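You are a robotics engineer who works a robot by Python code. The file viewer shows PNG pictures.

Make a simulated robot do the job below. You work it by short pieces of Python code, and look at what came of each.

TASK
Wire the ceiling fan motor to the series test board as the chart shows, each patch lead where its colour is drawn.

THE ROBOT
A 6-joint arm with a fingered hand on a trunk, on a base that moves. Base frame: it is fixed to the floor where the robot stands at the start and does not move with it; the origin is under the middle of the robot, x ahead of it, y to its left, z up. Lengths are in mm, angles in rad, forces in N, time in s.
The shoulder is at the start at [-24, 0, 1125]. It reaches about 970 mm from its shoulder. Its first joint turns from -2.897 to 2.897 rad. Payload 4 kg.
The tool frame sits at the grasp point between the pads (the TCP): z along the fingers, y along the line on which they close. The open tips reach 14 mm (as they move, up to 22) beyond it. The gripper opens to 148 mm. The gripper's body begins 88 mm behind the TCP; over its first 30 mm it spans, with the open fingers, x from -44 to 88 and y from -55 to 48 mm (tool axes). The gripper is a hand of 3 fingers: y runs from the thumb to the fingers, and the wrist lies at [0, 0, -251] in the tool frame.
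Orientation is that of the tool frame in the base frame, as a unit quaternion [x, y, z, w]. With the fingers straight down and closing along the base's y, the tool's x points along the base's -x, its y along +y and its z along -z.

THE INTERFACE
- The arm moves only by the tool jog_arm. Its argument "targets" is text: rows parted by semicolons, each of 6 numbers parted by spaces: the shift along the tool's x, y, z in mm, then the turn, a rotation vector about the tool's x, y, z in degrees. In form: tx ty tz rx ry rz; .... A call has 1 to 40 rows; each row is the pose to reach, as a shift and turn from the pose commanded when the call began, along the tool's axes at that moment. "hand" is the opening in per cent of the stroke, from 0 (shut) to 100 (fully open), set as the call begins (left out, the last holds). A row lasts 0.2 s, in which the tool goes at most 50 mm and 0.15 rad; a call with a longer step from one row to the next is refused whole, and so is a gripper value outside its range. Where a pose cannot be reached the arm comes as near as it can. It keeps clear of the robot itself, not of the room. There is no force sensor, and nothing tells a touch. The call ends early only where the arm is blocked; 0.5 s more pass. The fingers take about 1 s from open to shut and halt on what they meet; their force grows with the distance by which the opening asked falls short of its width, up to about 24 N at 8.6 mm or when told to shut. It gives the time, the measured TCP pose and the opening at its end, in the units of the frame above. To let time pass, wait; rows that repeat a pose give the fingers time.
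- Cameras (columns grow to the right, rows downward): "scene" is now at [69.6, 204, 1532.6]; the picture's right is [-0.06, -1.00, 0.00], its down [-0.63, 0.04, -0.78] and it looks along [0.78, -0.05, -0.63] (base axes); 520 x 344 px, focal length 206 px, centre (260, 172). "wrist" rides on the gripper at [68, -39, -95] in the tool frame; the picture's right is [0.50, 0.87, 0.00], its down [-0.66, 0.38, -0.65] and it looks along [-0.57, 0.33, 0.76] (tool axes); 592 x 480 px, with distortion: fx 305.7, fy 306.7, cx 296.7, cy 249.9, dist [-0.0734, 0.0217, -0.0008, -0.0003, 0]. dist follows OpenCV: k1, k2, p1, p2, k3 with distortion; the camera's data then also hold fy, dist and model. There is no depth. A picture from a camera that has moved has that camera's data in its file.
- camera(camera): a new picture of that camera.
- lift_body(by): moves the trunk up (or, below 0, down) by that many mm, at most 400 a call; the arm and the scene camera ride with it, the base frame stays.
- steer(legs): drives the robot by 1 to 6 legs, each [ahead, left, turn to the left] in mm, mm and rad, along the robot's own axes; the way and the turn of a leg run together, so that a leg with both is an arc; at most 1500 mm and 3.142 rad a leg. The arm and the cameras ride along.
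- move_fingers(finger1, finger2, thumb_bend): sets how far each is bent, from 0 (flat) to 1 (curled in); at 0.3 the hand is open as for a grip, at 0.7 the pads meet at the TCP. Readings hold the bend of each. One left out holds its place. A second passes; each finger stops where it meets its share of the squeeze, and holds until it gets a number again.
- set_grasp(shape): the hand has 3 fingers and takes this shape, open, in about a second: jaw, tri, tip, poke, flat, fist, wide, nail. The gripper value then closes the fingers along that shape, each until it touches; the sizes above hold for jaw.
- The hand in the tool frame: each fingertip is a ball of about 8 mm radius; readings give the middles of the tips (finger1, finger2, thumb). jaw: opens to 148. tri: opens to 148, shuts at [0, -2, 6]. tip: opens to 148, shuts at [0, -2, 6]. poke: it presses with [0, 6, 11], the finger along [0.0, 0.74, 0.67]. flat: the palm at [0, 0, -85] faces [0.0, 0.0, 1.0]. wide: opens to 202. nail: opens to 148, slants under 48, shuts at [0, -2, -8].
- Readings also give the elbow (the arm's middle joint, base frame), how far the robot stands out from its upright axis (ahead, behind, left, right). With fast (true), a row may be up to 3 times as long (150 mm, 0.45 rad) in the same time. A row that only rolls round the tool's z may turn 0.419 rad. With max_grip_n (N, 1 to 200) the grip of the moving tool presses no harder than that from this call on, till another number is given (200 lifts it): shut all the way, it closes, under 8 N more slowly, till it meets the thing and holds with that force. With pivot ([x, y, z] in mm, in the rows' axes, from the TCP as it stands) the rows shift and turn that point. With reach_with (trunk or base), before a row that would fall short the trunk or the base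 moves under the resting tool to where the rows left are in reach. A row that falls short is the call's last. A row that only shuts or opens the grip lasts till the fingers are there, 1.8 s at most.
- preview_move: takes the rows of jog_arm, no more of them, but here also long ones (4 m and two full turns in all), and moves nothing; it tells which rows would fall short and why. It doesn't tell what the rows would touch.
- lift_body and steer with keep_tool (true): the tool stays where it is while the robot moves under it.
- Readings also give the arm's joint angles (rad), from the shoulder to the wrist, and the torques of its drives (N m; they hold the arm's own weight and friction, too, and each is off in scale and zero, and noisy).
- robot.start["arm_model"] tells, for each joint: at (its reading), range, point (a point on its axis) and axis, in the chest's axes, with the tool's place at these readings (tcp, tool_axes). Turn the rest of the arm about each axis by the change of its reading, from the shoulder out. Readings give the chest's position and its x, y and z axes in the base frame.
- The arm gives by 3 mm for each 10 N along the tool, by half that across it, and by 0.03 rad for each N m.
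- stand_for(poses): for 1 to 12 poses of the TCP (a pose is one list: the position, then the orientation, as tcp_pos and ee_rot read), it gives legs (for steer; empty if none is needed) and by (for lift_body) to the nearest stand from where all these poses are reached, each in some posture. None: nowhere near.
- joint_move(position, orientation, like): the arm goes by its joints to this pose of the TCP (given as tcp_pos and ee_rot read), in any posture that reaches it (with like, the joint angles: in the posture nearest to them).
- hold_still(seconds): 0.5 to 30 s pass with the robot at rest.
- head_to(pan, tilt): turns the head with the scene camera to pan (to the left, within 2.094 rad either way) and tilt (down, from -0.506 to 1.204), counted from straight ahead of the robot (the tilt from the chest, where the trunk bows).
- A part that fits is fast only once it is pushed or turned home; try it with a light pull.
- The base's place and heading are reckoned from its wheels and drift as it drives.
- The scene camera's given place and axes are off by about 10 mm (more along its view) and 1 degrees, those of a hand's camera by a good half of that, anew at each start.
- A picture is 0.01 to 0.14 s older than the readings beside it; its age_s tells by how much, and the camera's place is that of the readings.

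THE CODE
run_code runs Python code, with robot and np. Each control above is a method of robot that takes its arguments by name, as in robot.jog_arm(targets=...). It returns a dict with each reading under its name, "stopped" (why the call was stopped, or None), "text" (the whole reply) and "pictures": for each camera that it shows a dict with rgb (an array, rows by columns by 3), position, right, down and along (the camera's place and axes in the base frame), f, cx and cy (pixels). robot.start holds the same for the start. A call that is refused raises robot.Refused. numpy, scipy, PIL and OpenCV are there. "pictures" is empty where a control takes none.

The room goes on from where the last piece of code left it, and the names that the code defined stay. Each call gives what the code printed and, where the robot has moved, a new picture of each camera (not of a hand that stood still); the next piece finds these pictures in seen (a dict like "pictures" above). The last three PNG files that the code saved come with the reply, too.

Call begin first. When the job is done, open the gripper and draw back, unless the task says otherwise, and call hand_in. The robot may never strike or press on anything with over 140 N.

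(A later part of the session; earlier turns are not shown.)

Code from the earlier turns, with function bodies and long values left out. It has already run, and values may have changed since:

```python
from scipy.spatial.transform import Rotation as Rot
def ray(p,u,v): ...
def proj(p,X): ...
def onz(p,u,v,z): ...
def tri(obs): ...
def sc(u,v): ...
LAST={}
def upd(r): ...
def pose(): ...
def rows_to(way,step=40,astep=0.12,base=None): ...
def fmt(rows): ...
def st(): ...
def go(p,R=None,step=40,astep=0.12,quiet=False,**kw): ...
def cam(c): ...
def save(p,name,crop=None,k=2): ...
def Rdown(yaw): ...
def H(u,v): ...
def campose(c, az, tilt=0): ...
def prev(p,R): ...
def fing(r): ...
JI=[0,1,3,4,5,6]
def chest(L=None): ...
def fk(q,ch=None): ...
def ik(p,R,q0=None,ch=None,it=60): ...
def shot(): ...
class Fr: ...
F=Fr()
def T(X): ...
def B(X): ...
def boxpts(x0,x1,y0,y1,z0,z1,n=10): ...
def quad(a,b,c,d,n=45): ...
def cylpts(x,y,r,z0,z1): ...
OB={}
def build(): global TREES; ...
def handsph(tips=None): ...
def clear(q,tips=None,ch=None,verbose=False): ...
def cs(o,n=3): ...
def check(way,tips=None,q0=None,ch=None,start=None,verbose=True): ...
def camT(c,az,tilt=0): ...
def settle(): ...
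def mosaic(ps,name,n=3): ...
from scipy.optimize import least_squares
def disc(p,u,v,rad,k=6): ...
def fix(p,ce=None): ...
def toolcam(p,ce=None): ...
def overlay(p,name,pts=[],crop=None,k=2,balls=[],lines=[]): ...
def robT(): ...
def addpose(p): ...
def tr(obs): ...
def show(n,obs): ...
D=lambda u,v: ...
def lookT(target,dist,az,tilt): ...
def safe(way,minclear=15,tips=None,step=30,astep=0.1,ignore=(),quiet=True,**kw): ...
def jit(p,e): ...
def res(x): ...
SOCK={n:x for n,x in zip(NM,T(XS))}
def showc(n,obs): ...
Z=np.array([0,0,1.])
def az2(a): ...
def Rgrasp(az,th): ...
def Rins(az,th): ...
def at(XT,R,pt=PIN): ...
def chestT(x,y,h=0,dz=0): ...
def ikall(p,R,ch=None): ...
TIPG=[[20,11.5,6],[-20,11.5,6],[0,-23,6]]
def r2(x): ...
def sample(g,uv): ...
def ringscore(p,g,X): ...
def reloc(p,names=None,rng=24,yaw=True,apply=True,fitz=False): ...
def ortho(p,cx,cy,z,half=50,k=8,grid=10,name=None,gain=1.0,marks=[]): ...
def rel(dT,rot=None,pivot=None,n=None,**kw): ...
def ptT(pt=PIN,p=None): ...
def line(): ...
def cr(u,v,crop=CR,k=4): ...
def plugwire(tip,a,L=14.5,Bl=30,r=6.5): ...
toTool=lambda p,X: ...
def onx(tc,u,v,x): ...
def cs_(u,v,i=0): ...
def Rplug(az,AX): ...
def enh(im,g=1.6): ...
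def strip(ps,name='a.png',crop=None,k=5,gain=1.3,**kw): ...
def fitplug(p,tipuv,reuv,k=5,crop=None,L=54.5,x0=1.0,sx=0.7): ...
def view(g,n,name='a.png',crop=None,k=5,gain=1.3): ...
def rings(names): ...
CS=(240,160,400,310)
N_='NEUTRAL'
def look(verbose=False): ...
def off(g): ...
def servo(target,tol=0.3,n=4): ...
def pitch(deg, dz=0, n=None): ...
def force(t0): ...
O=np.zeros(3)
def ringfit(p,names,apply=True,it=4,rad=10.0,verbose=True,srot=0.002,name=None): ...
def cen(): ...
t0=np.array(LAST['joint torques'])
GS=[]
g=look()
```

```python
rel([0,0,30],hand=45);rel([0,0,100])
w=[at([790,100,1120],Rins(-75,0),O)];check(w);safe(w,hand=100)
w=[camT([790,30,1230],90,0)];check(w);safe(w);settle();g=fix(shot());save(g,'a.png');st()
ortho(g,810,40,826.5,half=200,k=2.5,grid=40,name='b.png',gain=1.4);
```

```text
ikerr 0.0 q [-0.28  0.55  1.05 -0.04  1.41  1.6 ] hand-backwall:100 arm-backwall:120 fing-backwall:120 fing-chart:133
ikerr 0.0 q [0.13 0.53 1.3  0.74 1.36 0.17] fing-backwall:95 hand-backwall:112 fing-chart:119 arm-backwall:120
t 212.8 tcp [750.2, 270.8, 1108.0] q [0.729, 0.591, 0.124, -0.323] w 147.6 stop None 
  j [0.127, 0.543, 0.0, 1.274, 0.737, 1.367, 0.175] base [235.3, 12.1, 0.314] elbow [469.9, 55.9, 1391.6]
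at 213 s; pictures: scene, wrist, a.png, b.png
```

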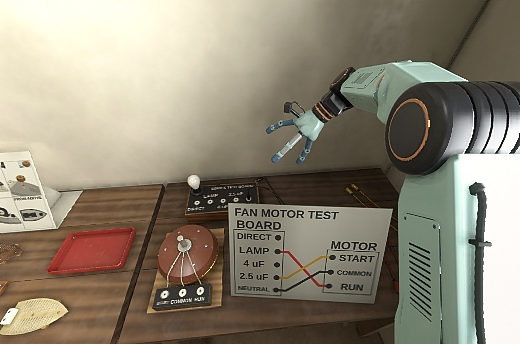

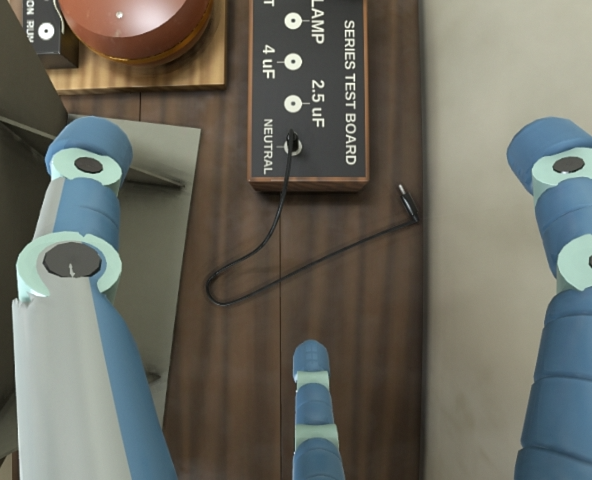

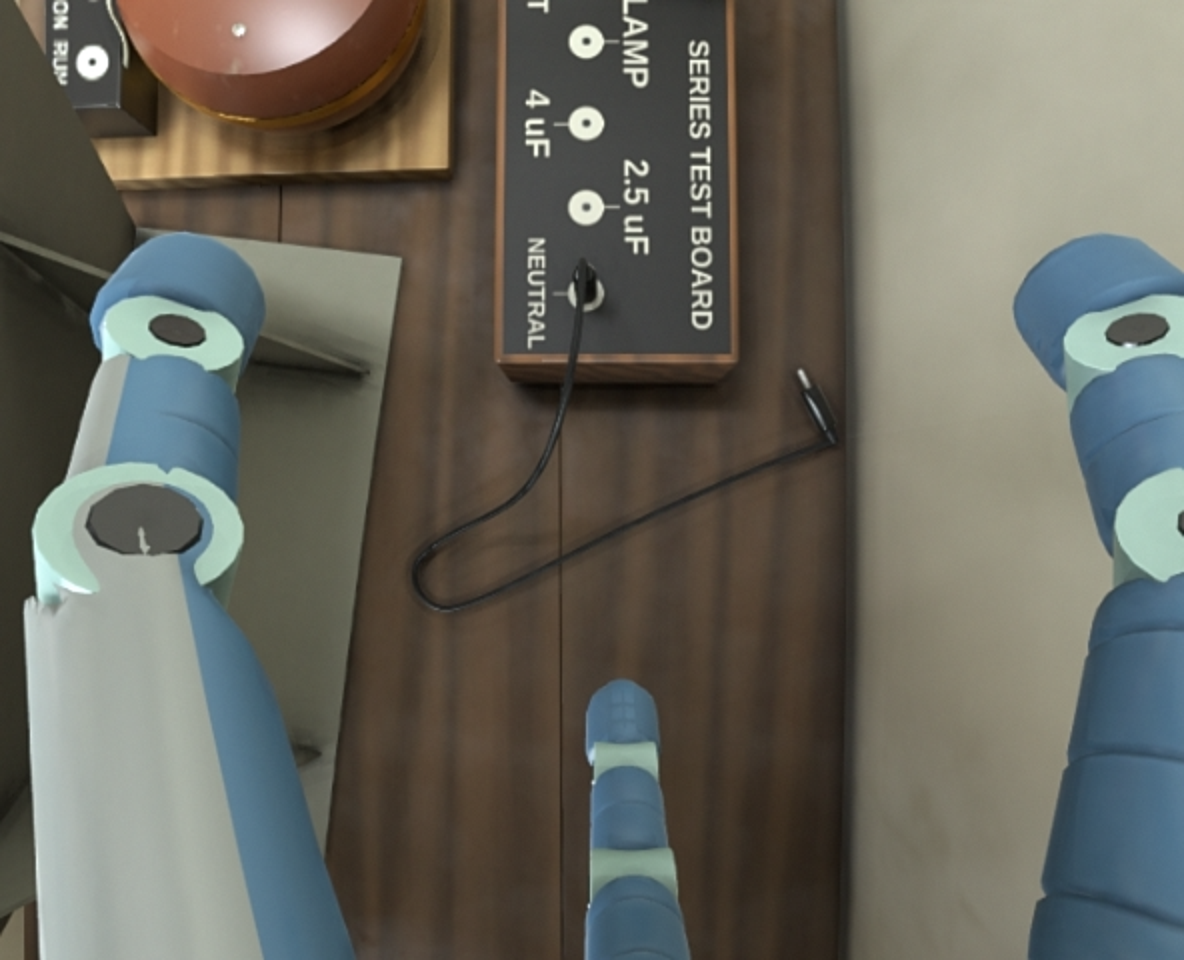

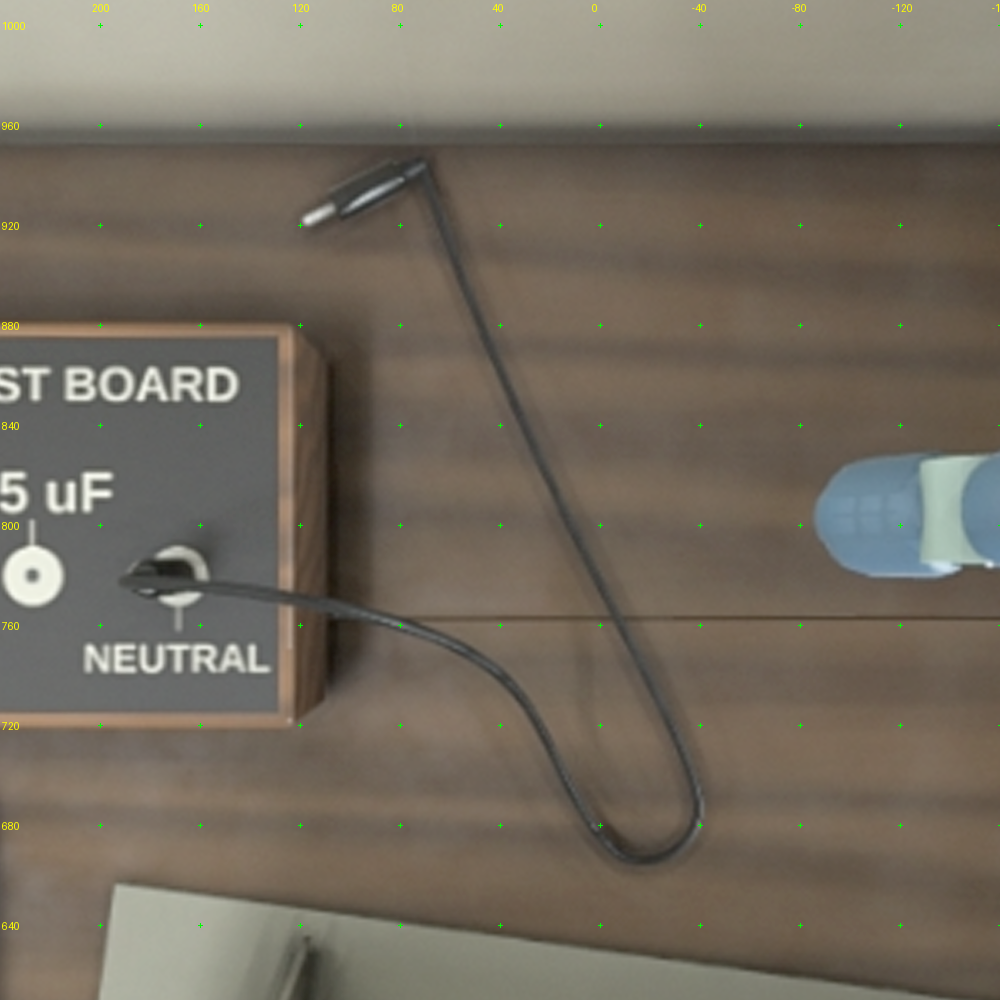

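```python
RN=['LAMP','4uF','2.5uF'];ringfit(g,RN)
ortho(g,900,60,822,half=70,k=6,grid=20,name='b.png',gain=1.4)
print('wall line',[T(onz(g,*H(u,v),820)).round() for u,v in[(838,100),(846,500),(856,500),(842,900)]])
for th in(50,60,70):
  for X in([895,49,0],[910,56,0]):
    w=at(np.array(X)+[0,0,828],Rgrasp(23,th),np.array([0,8.5,8]))
    for q in ikall(*w):
        if q[5]>0: print(th,X,q[JI].round(2),cs(clear(q,TIPG),5))
```

```text
ringfit n 180 shift [ 0.59 -0.02  0.09] rot [-0.01 -0.01 -0.03] med 0.11 px
wall line [array([954., 308., 819.]), array([955.,  32., 819.]), array([962.,  32., 819.]), array([ 957., -246.,  819.])]
50 [895, 49, 0] [-0.08  0.84  1.59  2.02  0.22  0.86] fing-table:-0 fing-board:29 arm-chart:43 fing-backwall:48 hand-board:55
50 [910, 56, 0] [-0.09  0.87  1.52  1.86  0.19  1.03] fing-table:-0 fing-board:22 fing-backwall:33 hand-backwall:41 hand-board:49
60 [895, 49, 0] [-0.1   0.86  1.44  0.6   0.24  2.29] fing-table:0 fing-board:27 hand-backwall:37 fing-backwall:41 hand-board:55
60 [910, 56, 0] [-0.11  0.89  1.37  0.49  0.28  2.4 ] fing-table:0 fing-board:21 hand-backwall:22 fing-backwall:26 hand-board:50
70 [895, 49, 0] [-0.12  0.92  1.25  0.16  0.51  2.73] fing-table:1 hand-backwall:17 fing-board:25 fing-backwall:31 hand-board:54
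70 [910, 56, 0] [-0.13  0.96  1.16  0.14  0.56  2.76] fing-table:1 hand-backwall:2 fing-backwall:16 fing-board:18 hand-board:50
at 213 s; pictures: b.png
```

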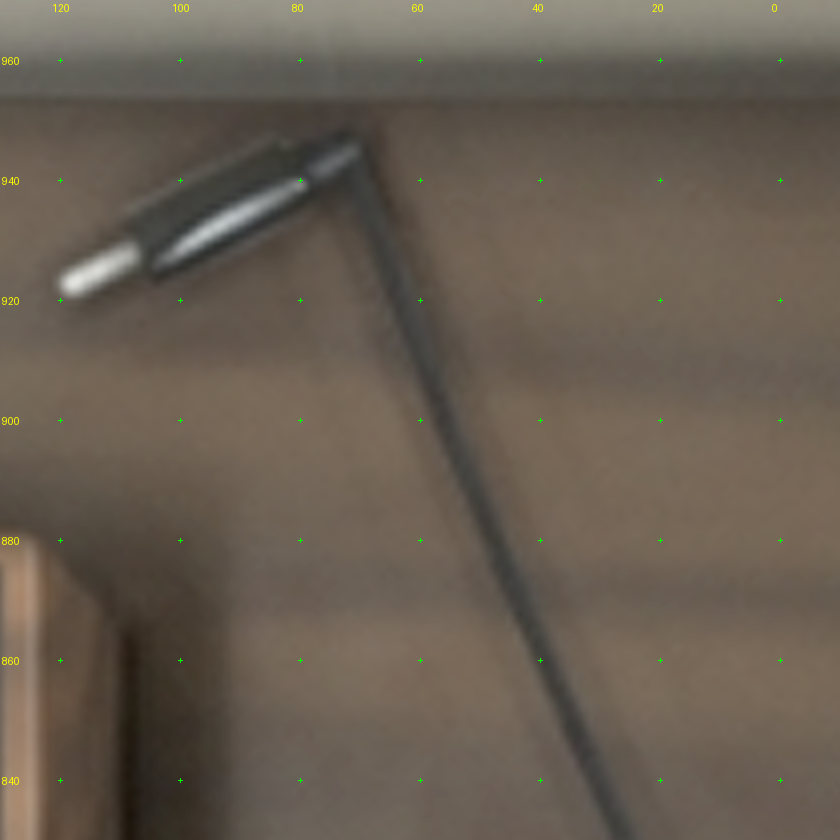

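```python
_clear=clear
def clear(q,tips=None,ch=None,verbose=False):
    o=[(d-12 if k=='backwall' else d,g_,k) for d,g_,k in _clear(q,tips,ch)];o.sort();return o
OB['plugN']=cylpts(780,150,7,882,925);build()
PV=np.array([0,5,13.])
Rg=Rgrasp(24,62);GP=np.array([900,54.5,0])
upd(robot.jog_arm(targets='0 0 0 0 0 0',hand=20))
w=[at([830,30,1080],Rgrasp(50,75),PV),at([870,45,1000],Rg,PV),at(GP+[0,0,860],Rg,PV)];check(w)
safe(w,minclear=15);settle();g=fix(shot());st();print(ptT(PV,g));ortho(g,900,55,823,half=50,k=8,name='b.png',gain=1.4);
```

```text
ikerr 0.0 q [-0.11  0.81  1.42  0.39  0.34  2.49] hand-backwall:19 fing-board:25 fing-backwall:27 fing-table:39
t 223.0 tcp [847.7, 325.0, 873.8] q [0.886, -0.397, 0.099, -0.219] w 29.0 stop None 
  j [-0.11, 0.82, 0.0, 1.386, 0.367, 0.356, 2.52] base [235.3, 12.1, 0.314] elbow [509.9, 132.6, 1307.8]
[905.205  54.152 858.374]
at 223 s; pictures: scene, wrist, b.png
```

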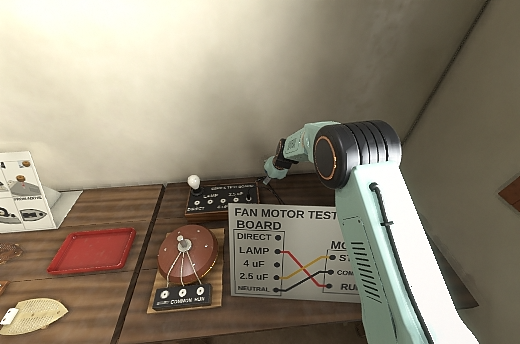

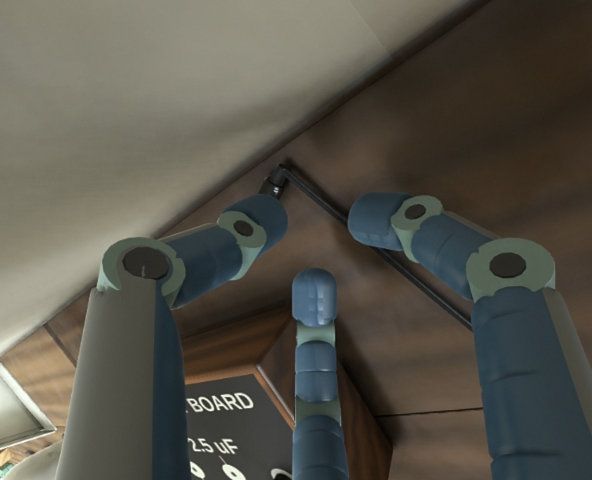

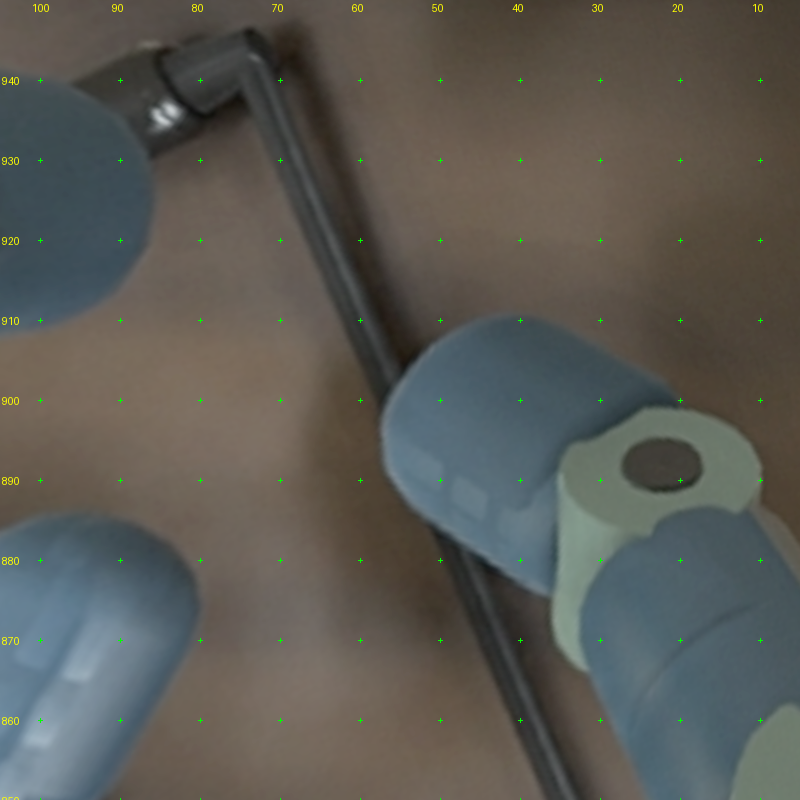

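```python
def touch(step=1.5,nmax=10,fth=2.0):
    t0=np.array(LAST['joint torques']);f0=np.array(LAST['fingertips'])
    for i in range(nmax):
        rel([0,0,-step]);f=force(t0);df=np.abs(np.array(LAST['fingertips'])-f0).max();print(ptT(PV).round(1),f,'df %.1f'%df)
        if f[2]>fth: return True
e=np.array([900,55.3,838])-ptT(PV,g);rel(e,hand=11);settle();g=fix(shot());e=np.array([900,55.3,833])-ptT(PV,g);print(e);rel(e);settle();line()
touch();g0=fix(shot());print(ptT(PV,g0))
upd(robot.jog_arm(targets='0 0 0 0 0 0',hand=0,max_grip_n=15));line();g1=fix(shot())
rel([0,0,12],n=3);g2=fix(shot());line()
strip([g0,g1,g2],crop=(230,140,400,320),k=3.7)
```

```text
[ 1.771 -1.287 -5.104]
[894.2  54.1 838.6] w 15.7 [[14.1, 7.7, 5.9], [-14.3, 8.0, 5.7], [-0.1, -15.5, 6.4]] [-0.43, -24.35, 0.28, -6.42, 0.07, -0.52, 0.09]
[897.6  56.6 832.8] [ 0.3 -0.2 -0.3] df 0.0
[897.5  54.8 830.5] [-0.1  0.2  0.5] df 0.0
[899.6  53.9 829.8] [-0.2 -0.2  0.7] df 0.0
[898.3  54.4 828. ] [-0.5 -0.2  0.4] df 0.0
[900.3  54.5 827.1] [-0.2 -0.1  0.5] df 0.0
[898.6  54.4 824.6] [ 0.4 -0.  -0.4] df 0.0
[898.1  54.7 825.5] [-0.4 -0.2  0.3] df 0.0
[898.2  55.  823.6] [0.1 0.1 1.1] df 1.0
[897.9  55.5 823.2] [ 0.2 -0.4  2.3] df 1.4
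[899.479  54.669 821.496]
[894.3  51.9 825.7] w 0.1 [[7.7, 3.4, 8.1], [-6.7, 3.6, 8.2], [-0.8, -6.9, 8.5]] [-0.26, -20.97, 0.27, -4.86, 0.01, -0.37, 0.07]
[893.   51.8 835.4] w 0.1 [[4.8, 3.7, 7.2], [-5.0, 4.1, 6.9], [-0.3, -4.8, 7.6]] [-0.3, -24.13, 0.29, -6.34, 0.03, -0.44, 0.08]
at 233 s; pictures: scene, wrist, a.png
```

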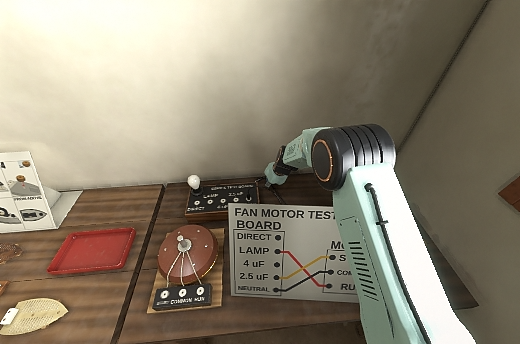

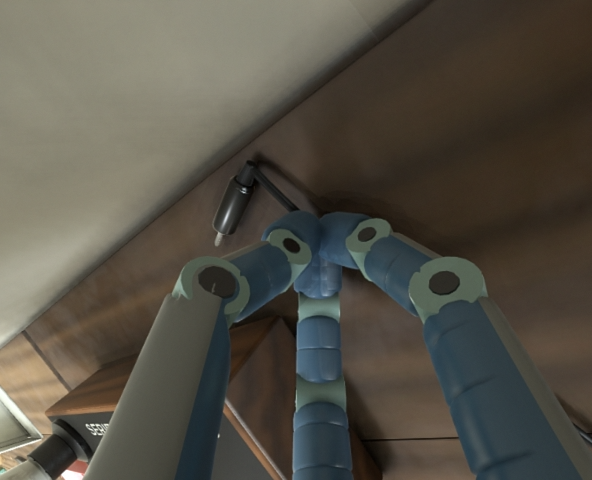

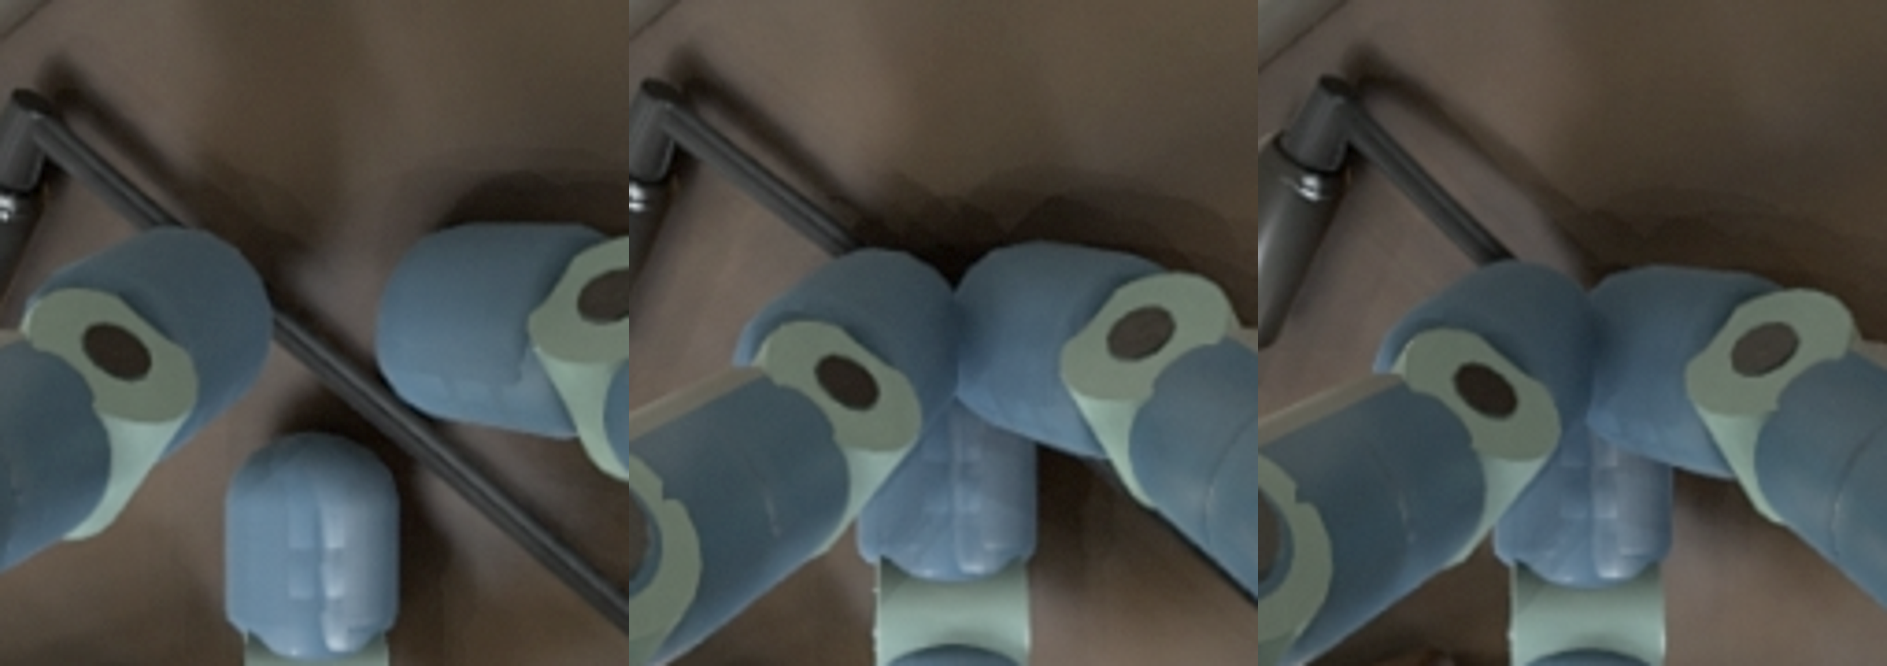

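```python
w=[at([860,20,836],Rg,PV)];safe(w,minclear=3,step=10,ignore=[('fing','table')]);settle();g=fix(shot());line();save(g,'a.png')
```

```text
[857.2  19.8 840.1] w 0.1 [[4.8, 3.7, 7.2], [-5.0, 4.1, 6.9], [-0.3, -4.8, 7.6]] [-0.33, -22.69, 0.39, -6.03, 0.05, -0.36, 0.11]
at 237 s; pictures: scene, wrist, a.png
```

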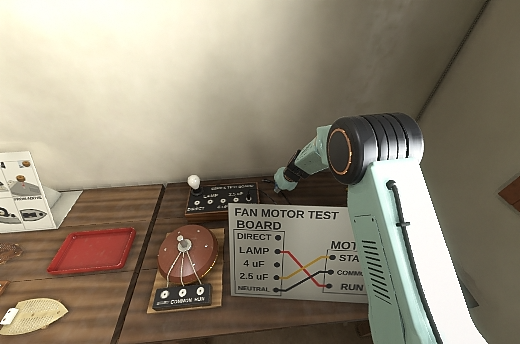

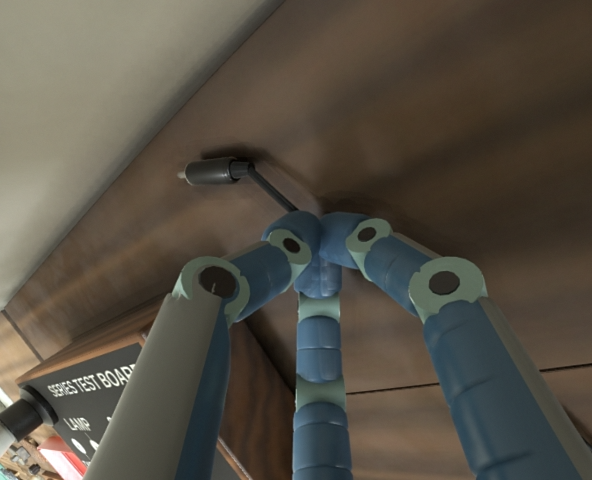

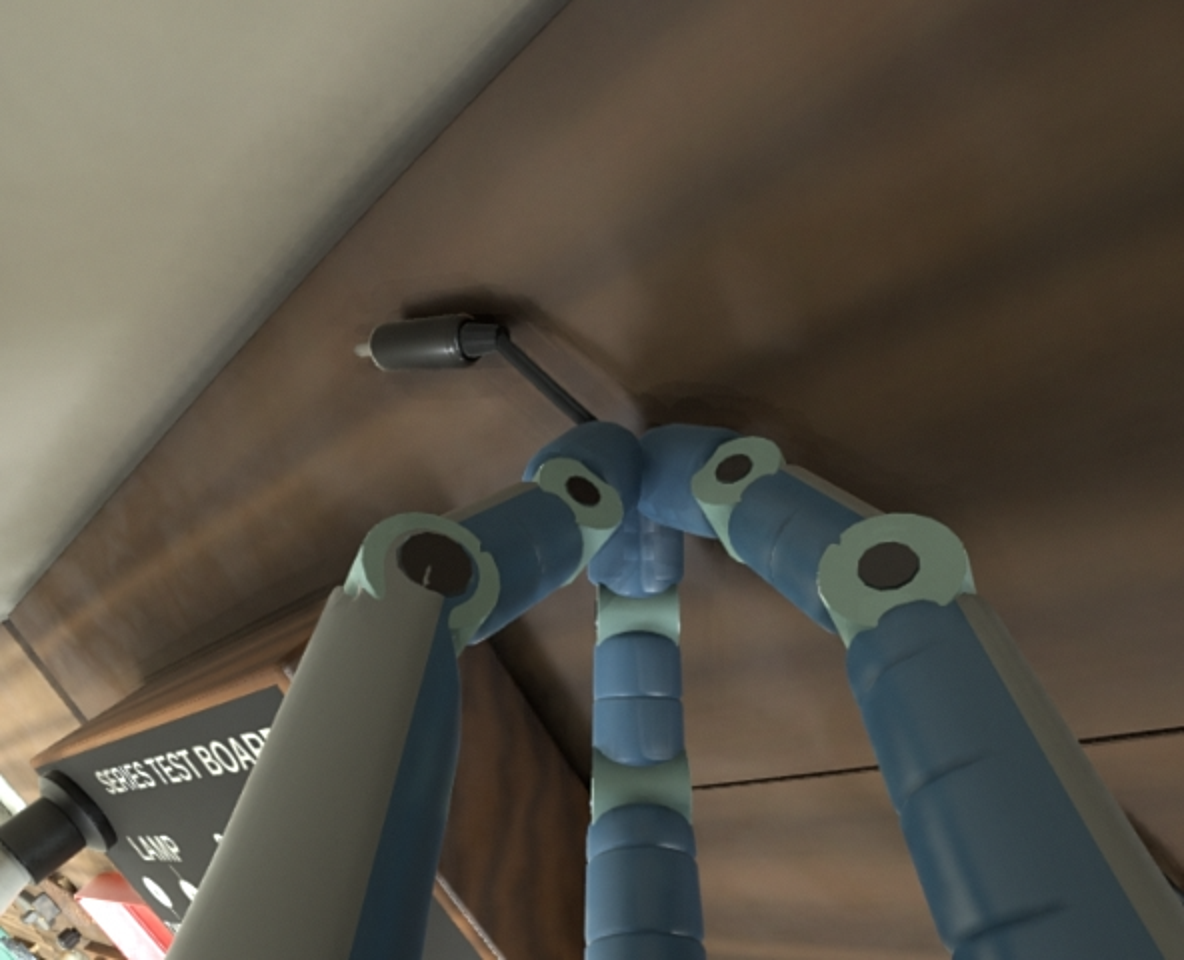

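```python
w=[at([830,0,845],Rg,PV),at([830,0,920],Rg,PV)];check(w);safe(w,minclear=3,step=10,ignore=[('fing','table')]);GS=[]
for i in range(4):
    settle();GS.append(fix(shot()))
line();mosaic(GS,'a.png',2)
```

```text
ikerr 0.0 q [-0.02  0.55  1.73  0.6   0.32  2.21] fing-table:23 arm-chart:49 hand-chart:69 fing-board:79
[825.7  -1.1 923.7] w 0.1 [[4.9, 2.5, 7.8], [-4.6, 3.0, 8.0], [0.2, -6.8, 6.8]] [-0.12, -20.38, 0.19, -6.29, 0.12, -0.4, 0.09]
at 245 s; pictures: scene, wrist, a.png
```

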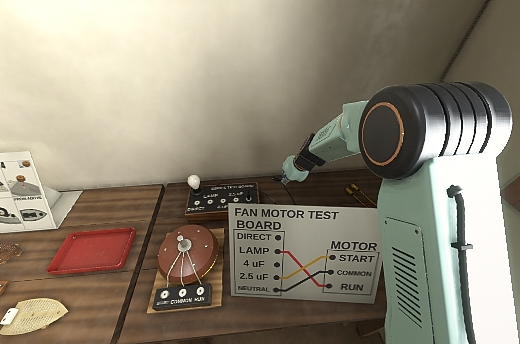

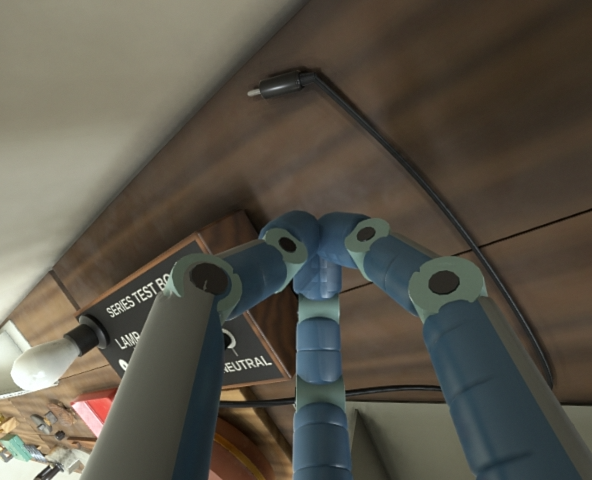

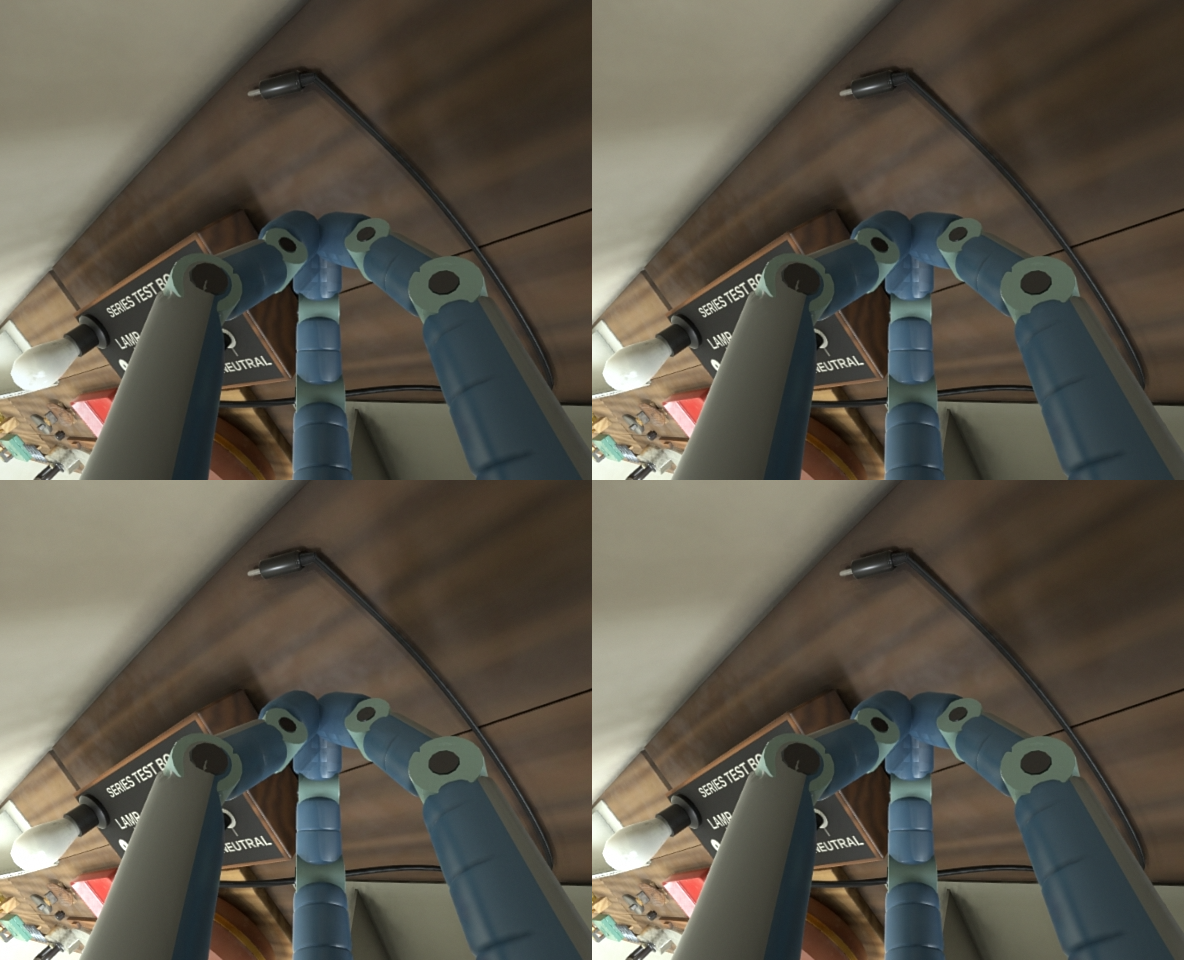

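```python
g=GS[-1];ortho(g,870,0,826.5,half=80,k=6,grid=20,name='b.png',gain=1.4)
tp=T(onz(g,247.5,93.5,826.5));re=T(onz(g,316,75,826.5));print(tp,re,np.linalg.norm(tp-re),np.degrees(np.arctan2(*(tp-re)[1::-1])))
d=(tp-re)/np.linalg.norm(tp-re);GP=tp-33*d;azp=np.degrees(np.arctan2(d[1],d[0]))
for th in(35,42,50):
  for da in (-10,0,10):
    w=at(GP+[0,0,1],Rgrasp(azp+da,th),PV)
    for q in ikall(*w):
        if q[5]>0: print(th,da,q[JI].round(2),cs(clear(q,TIPG),5))
```

```text
[933.29   48.04  825.212] [912.528  -2.403 825.212] 54.54885243993795 67.62777913781609
35 -10 [0.17 1.07 1.23 1.42 0.89 0.9 ] hand-backwall:-9 fing-table:-3 fing-backwall:19 hand-table:37 arm-chart:39
35 0 [0.18 1.17 1.01 1.22 1.05 1.  ] hand-backwall:-25 fing-table:-3 fing-backwall:9 arm-chart:22 hand-table:37
35 10 [0.19 1.31 0.69 1.07 1.25 1.11] hand-backwall:-40 arm-chart:-20 fing-table:-3 fing-backwall:-1 arm-backwall:23
42 -10 [0.14 1.04 1.21 1.25 0.81 1.06] hand-backwall:-16 fing-table:-2 fing-backwall:19 hand-table:50 arm-chart:53
42 0 [0.15 1.13 1.01 1.09 0.98 1.12] hand-backwall:-30 fing-table:-2 fing-backwall:9 arm-chart:36 hand-table:50
42 10 [0.16 1.25 0.73 0.95 1.19 1.17] hand-backwall:-43 fing-table:-2 fing-backwall:-1 arm-chart:0 arm-backwall:19
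50 -10 [0.1  1.02 1.16 1.02 0.75 1.29] hand-backwall:-25 fing-table:-1 fing-backwall:17 hand-table:63 arm-chart:64
50 0 [0.12 1.1  0.99 0.9  0.93 1.28] hand-backwall:-37 fing-table:-1 fing-backwall:8 arm-backwall:40 arm-chart:48
50 10 [0.12 1.21 0.75 0.81 1.13 1.28] hand-backwall:-47 fing-backwall:-1 fing-table:-1 arm-backwall:13 arm-chart:17
at 245 s; pictures: b.png
```

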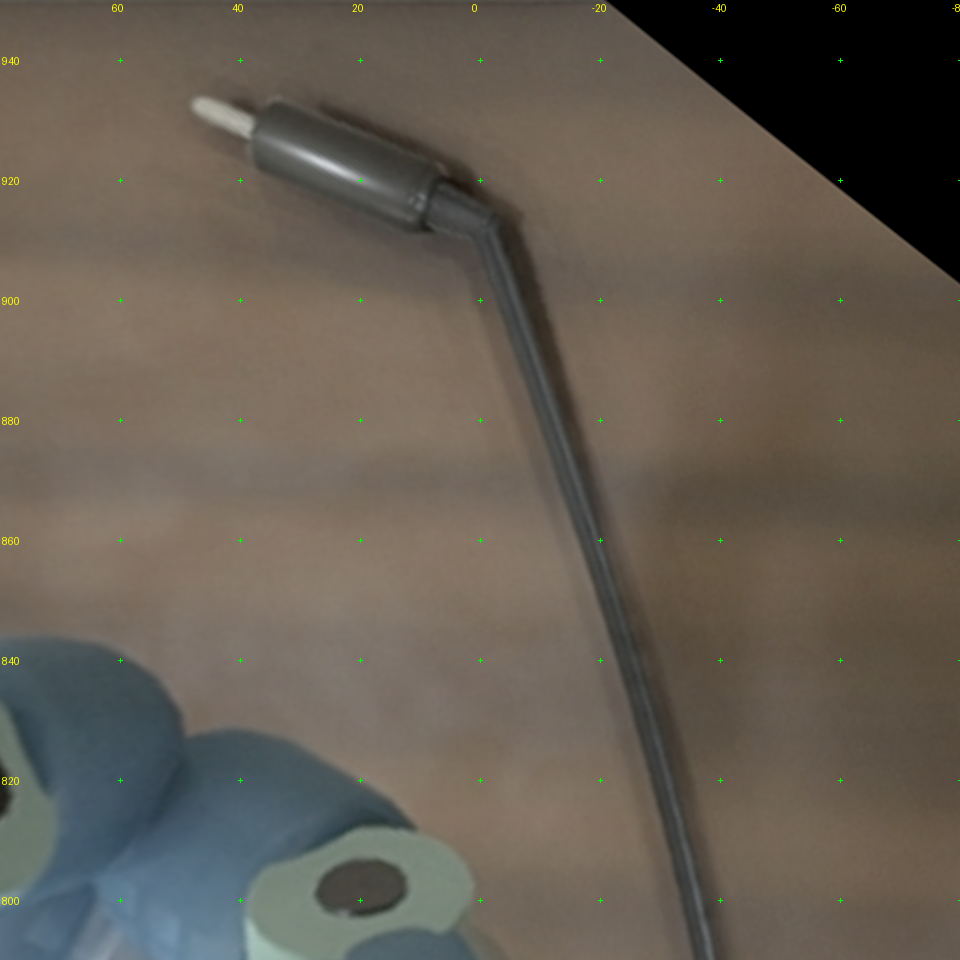

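```python
K=Rot.identity()
def setK(m):
    global K,PV
    K=Rot.from_euler('z',-120*m,degrees=True);PV=K.inv().apply([0,5.4,13.5])
_Rg,_Ri=Rgrasp,Rins
def Rgrasp(az,th): return _Rg(az,th)*K
def Rins(az,th): return _Ri(az,th)*K
def Rplug(az,AX):
    c=K.apply(AX);th=np.degrees(np.arctan2(-c[1],c[2]));R=Rins(az,th);a=R.apply(AX);ax=np.cross(a,-Z)
    return Rot.from_rotvec(ax/max(np.linalg.norm(ax),1e-9)*np.arcsin(np.linalg.norm(ax)))*R
def fitplug(p,tipuv,reuv,k=5,crop=None,L=54.5,x0=0.5,sx=0.7,sy=0.03,y0=0):
    tc=toolcam(p);U=np.array([cr(*tipuv,crop or CS,k),cr(*reuv,crop or CS,k)])
    def un(x):
        a=np.array([np.sin(x[4]),-np.sin(x[3])*np.cos(x[4]),np.cos(x[3])*np.cos(x[4])]);return x[:3],a
    def rs(x):
        t,a=un(x);return np.r_[(proj(tc,K.inv().apply([t,t-a*L]))-U).ravel()/0.4,((t-a*33)[0]-x0)/sx,(x[4]-y0)/sy]
    s_=least_squares(rs,[1,-20,33,.9,0]);t,a=un(s_.x);print('tip',t,'axis',a,'theta %.1f'%np.degrees(s_.x[3]),'res',s_.fun.round(1));return K.inv().apply(t),K.inv().apply(a)
def pitch(deg,dz=0,n=None):
    p0,R0=pose();d=R0.inv().apply([0,0,dz]);n=n or max(1,int(abs(deg)/2))
    r=upd(robot.jog_arm(targets=fmt([np.r_[d,K.inv().apply([deg,0,0])]*(i+1)/n for i in range(n)]),pivot=PV.tolist()))
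    if r['stopped']:print('STOPPED',r['stopped'])
setK(1)
for th in(36,42):
  for da in (-10,-5,0):
    w=at(GP+[0,0,1],Rgrasp(azp+da,th),PV)
    for q in ikall(*w):
        if q[5]>0: print(th,da,q[JI].round(2),cs(clear(q,TIPG),5))
Rg=Rgrasp(azp-5,38)
w=[at([820,0,1030],Rgrasp(40,60)*K.inv(),O),at([820,0,1030],Rgrasp(40,60),O),at([880,10,960],Rg,PV),at(GP+[-5,0,50],Rg,PV)];check(w,tips=TIPG)
```

```text
36 -10 [ 0.16  1.07  1.23  1.4   0.87 -1.18] fing-table:-2 fing-backwall:20 hand-table:40 arm-chart:42 hand-backwall:46
36 -5 [ 0.17  1.11  1.13  1.29  0.95 -1.13] fing-table:-2 fing-backwall:15 arm-chart:35 hand-backwall:37 hand-table:40
36 0 [ 0.18  1.16  1.01  1.2   1.04 -1.08] fing-table:-2 fing-backwall:9 arm-chart:24 hand-backwall:29 hand-table:40
42 -10 [ 0.14  1.04  1.21  1.25  0.81 -1.03] fing-table:-1 fing-backwall:19 hand-backwall:40 hand-table:51 arm-chart:53
42 -5 [ 0.15  1.08  1.12  1.16  0.89 -1.  ] fing-table:-1 fing-backwall:14 hand-backwall:33 arm-chart:47 hand-table:51
42 0 [ 0.15  1.13  1.01  1.09  0.98 -0.98] fing-table:-1 fing-backwall:9 hand-backwall:25 arm-chart:37 arm-backwall:51
ikerr 0.0 q [ 0.17  0.99  1.2   1.23  0.94 -1.05] fing-backwall:19 hand-backwall:41 fing-table:47 arm-chart:73
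at 245 s; pictures: none, as the robot has not moved
```

```python
Rg=Rgrasp(azp-6,40)
w=[at([820,0,1030],Rgrasp(40,60)*K.inv(),O),at([820,0,1030],Rgrasp(40,60),O),at([880,10,960],Rg,PV),at(GP+[-8,-8,40],Rg,PV)]
upd(robot.jog_arm(targets='0 0 0 0 0 0',hand=19));safe(w,minclear=12);settle();g=fix(shot());print(ptT(PV,g));st()
ortho(g,915,15,826.5,half=50,k=8,name='b.png',gain=1.4);
```

```text
[913.48    8.009 865.146]
t 257.5 tcp [869.9, 277.7, 878.7] q [0.523, 0.741, 0.383, -0.173] w 28.2 stop None 
  j [0.169, 0.983, 0.0, 1.222, 1.21, 0.902, -1.042] base [235.3, 12.1, 0.314] elbow [563.0, 54.5, 1253.5]
at 257 s; pictures: scene, wrist, b.png
```

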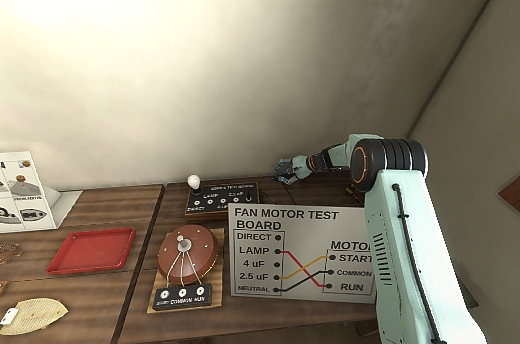

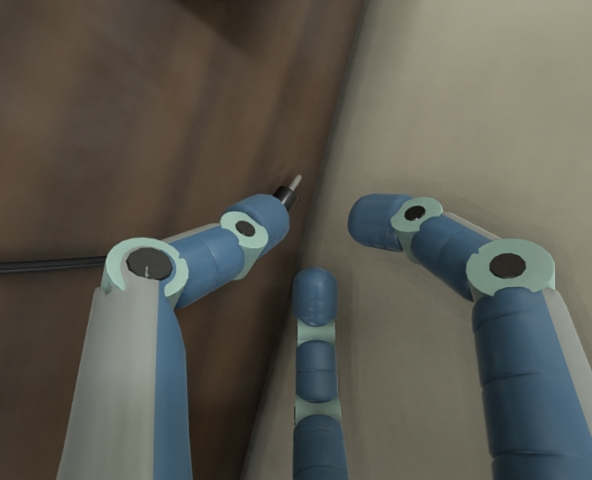

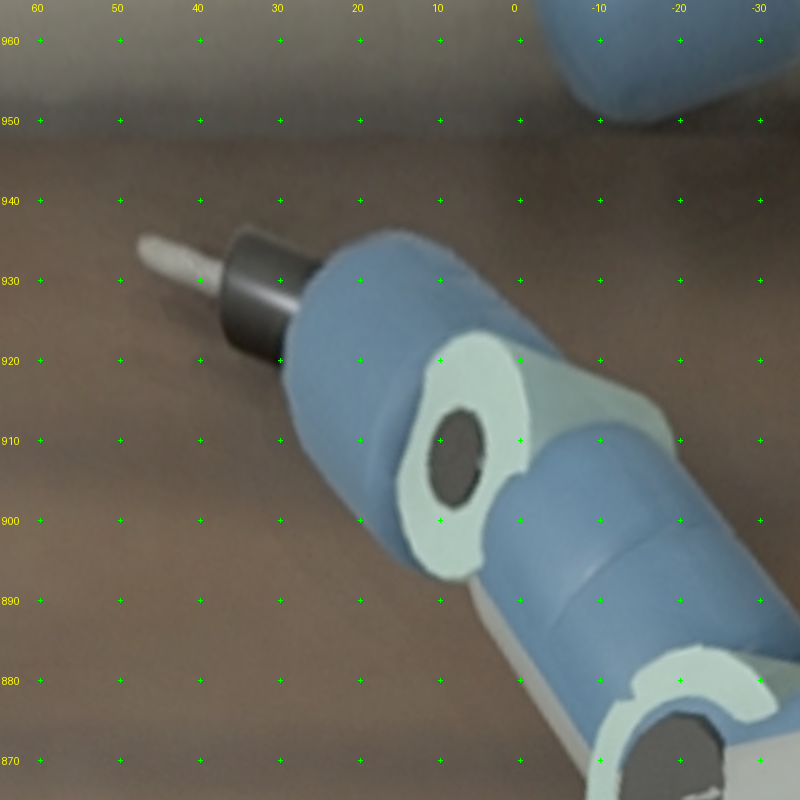

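```python
GP=np.array([921.2,16.2,0])
e=GP+[0,0,838]-ptT(PV,g);rel(e);settle();g=fix(shot());e=GP+[0,0,832]-ptT(PV,g);print(e);rel(e);settle();g=fix(shot());print(ptT(PV,g))
touch(step=1.2,nmax=6,fth=1.5);g0=fix(shot());print(ptT(PV,g0))
overlay(g0,'b.png',crop=(230,140,400,320),k=5,pts=[g0['tcp']+g0['R'].apply(PV)],lines=plugwire(B([934.3,47.7,826.5]),F.R.apply(az2(azp))));
```

```text
[-1.239  0.238 -5.884]
[919.58   18.216 832.024]
[918.9  17.5 831.2] [-0.3 -0.1 -0. ] df 0.0
[919.   17.6 831.4] [ 0.  0. -0.] df 0.0
[918.8  18.2 829.5] [-0.2 -0.1 -0. ] df 0.0
[920.2  18.2 828.9] [0.  0.  0.2] df 0.0
[919.4  16.2 827.9] [-0.1  0.5  1.8] df 0.0
[920.141  14.728 827.547]
at 262 s; pictures: scene, wrist, b.png
```

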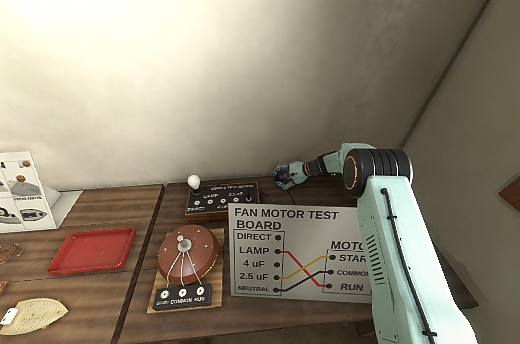

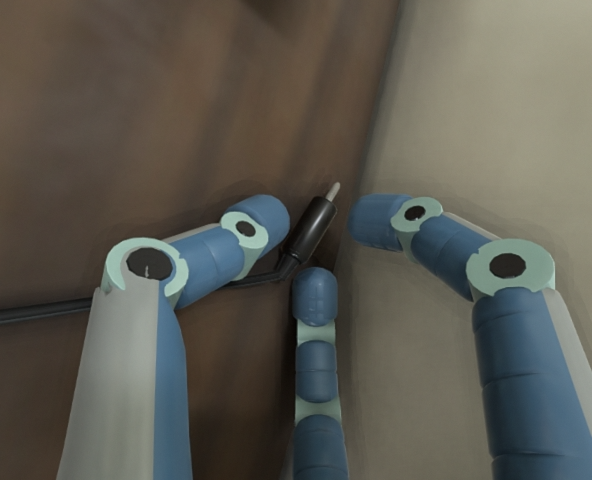

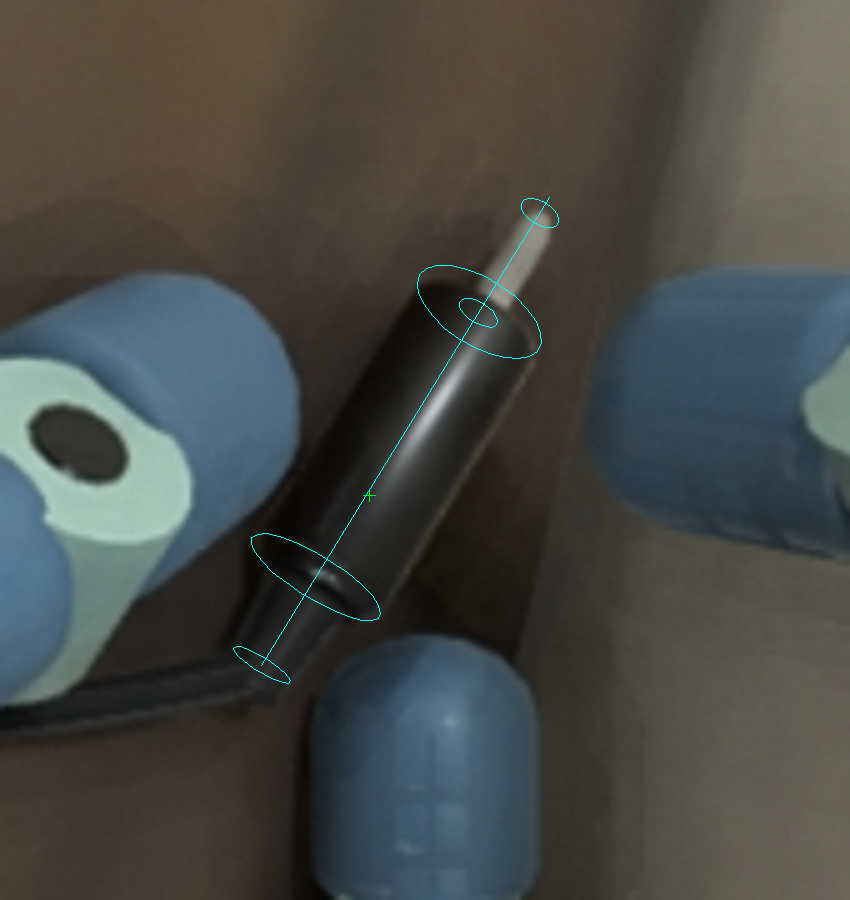

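```python
rel([0.3,0.8,-1.0])
upd(robot.jog_arm(targets='0 0 0 0 0 0',hand=0,max_grip_n=10));settle();line();g1=fix(shot())
rel([0,0,6],n=2);upd(robot.jog_arm(targets='0 0 0 0 0 0;0 0 0 0 0 0',hand=0,max_grip_n=20));line();g2=fix(shot())
rel([-8,-4,20],n=4);settle();g3=fix(shot());line()
CS=(250,155,390,310);strip([g1,g2,g3],k=4.5)
```

```text
[926.9  16.3 837.4] w 7.0 [[2.9, 2.4, 4.2], [-9.9, 6.6, 5.0], [0.1, -10.8, 5.0]] [0.31, -25.53, 0.37, -5.69, 0.46, 0.39, 0.11]
[928.3  17.6 842.9] w 4.6 [[0.5, 1.8, 2.9], [-10.0, 6.9, 6.3], [0.4, -9.1, 5.2]] [0.3, -25.94, 0.32, -6.35, 0.57, 0.42, 0.11]
[916.5  12.1 860.8] w 0.2 [[2.7, 3.1, 5.6], [-7.7, 3.8, 6.4], [-0.2, -6.5, 5.6]] [0.33, -25.15, 0.26, -6.24, 0.55, 0.42, 0.13]
at 268 s; pictures: scene, wrist, a.png
```

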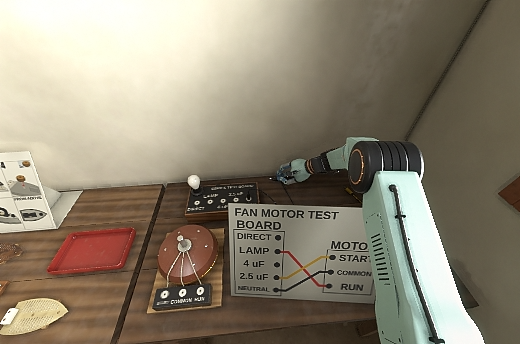

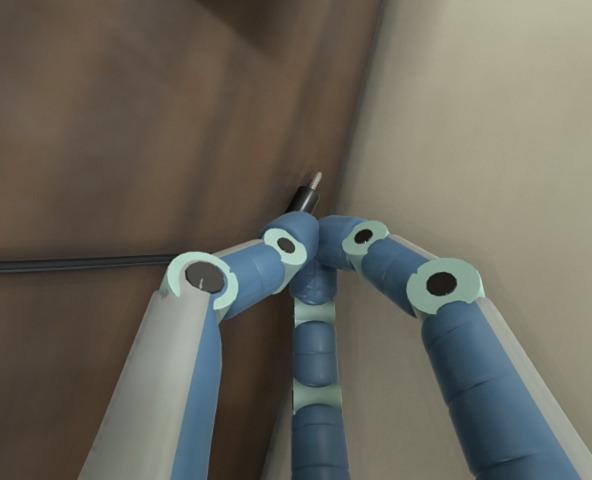

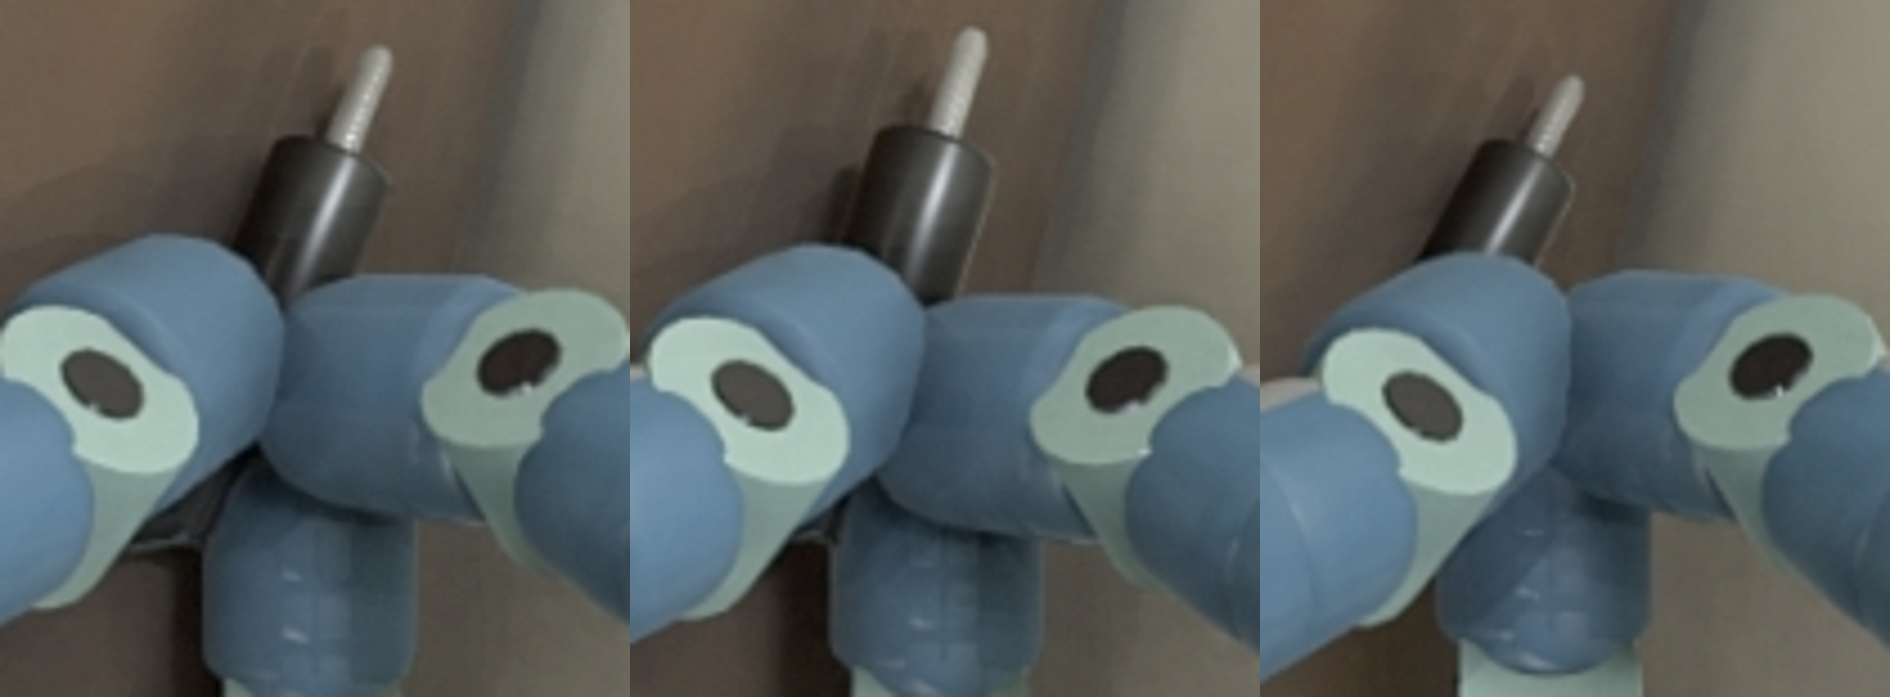

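```python
def line(): print(ptT(PV).round(1),'w',LAST['grip_width'],K.apply(np.array(LAST['fingertips'])).round(1).tolist(),LAST['bend'],LAST['joint torques'])
upd(robot.jog_arm(targets='0 0 0 0 0 0',hand=19));rel([6,3,-13]);settle();g=fix(shot());line();print(ptT(PV,g))
ortho(g,920,20,826.5,half=50,k=8,name='b.png',gain=1.4);
```

```text
[916.6  17.5 838.1] w 27.4 [[-0.3, -21.3, 5.7], [19.0, 11.5, 6.2], [-19.3, 10.6, 6.0]] [0.63, 0.62, 0.63] [0.31, -25.88, 0.24, -6.2, 0.57, 0.41, 0.1]
[918.029  15.239 836.296]
at 270 s; pictures: scene, wrist, b.png
```

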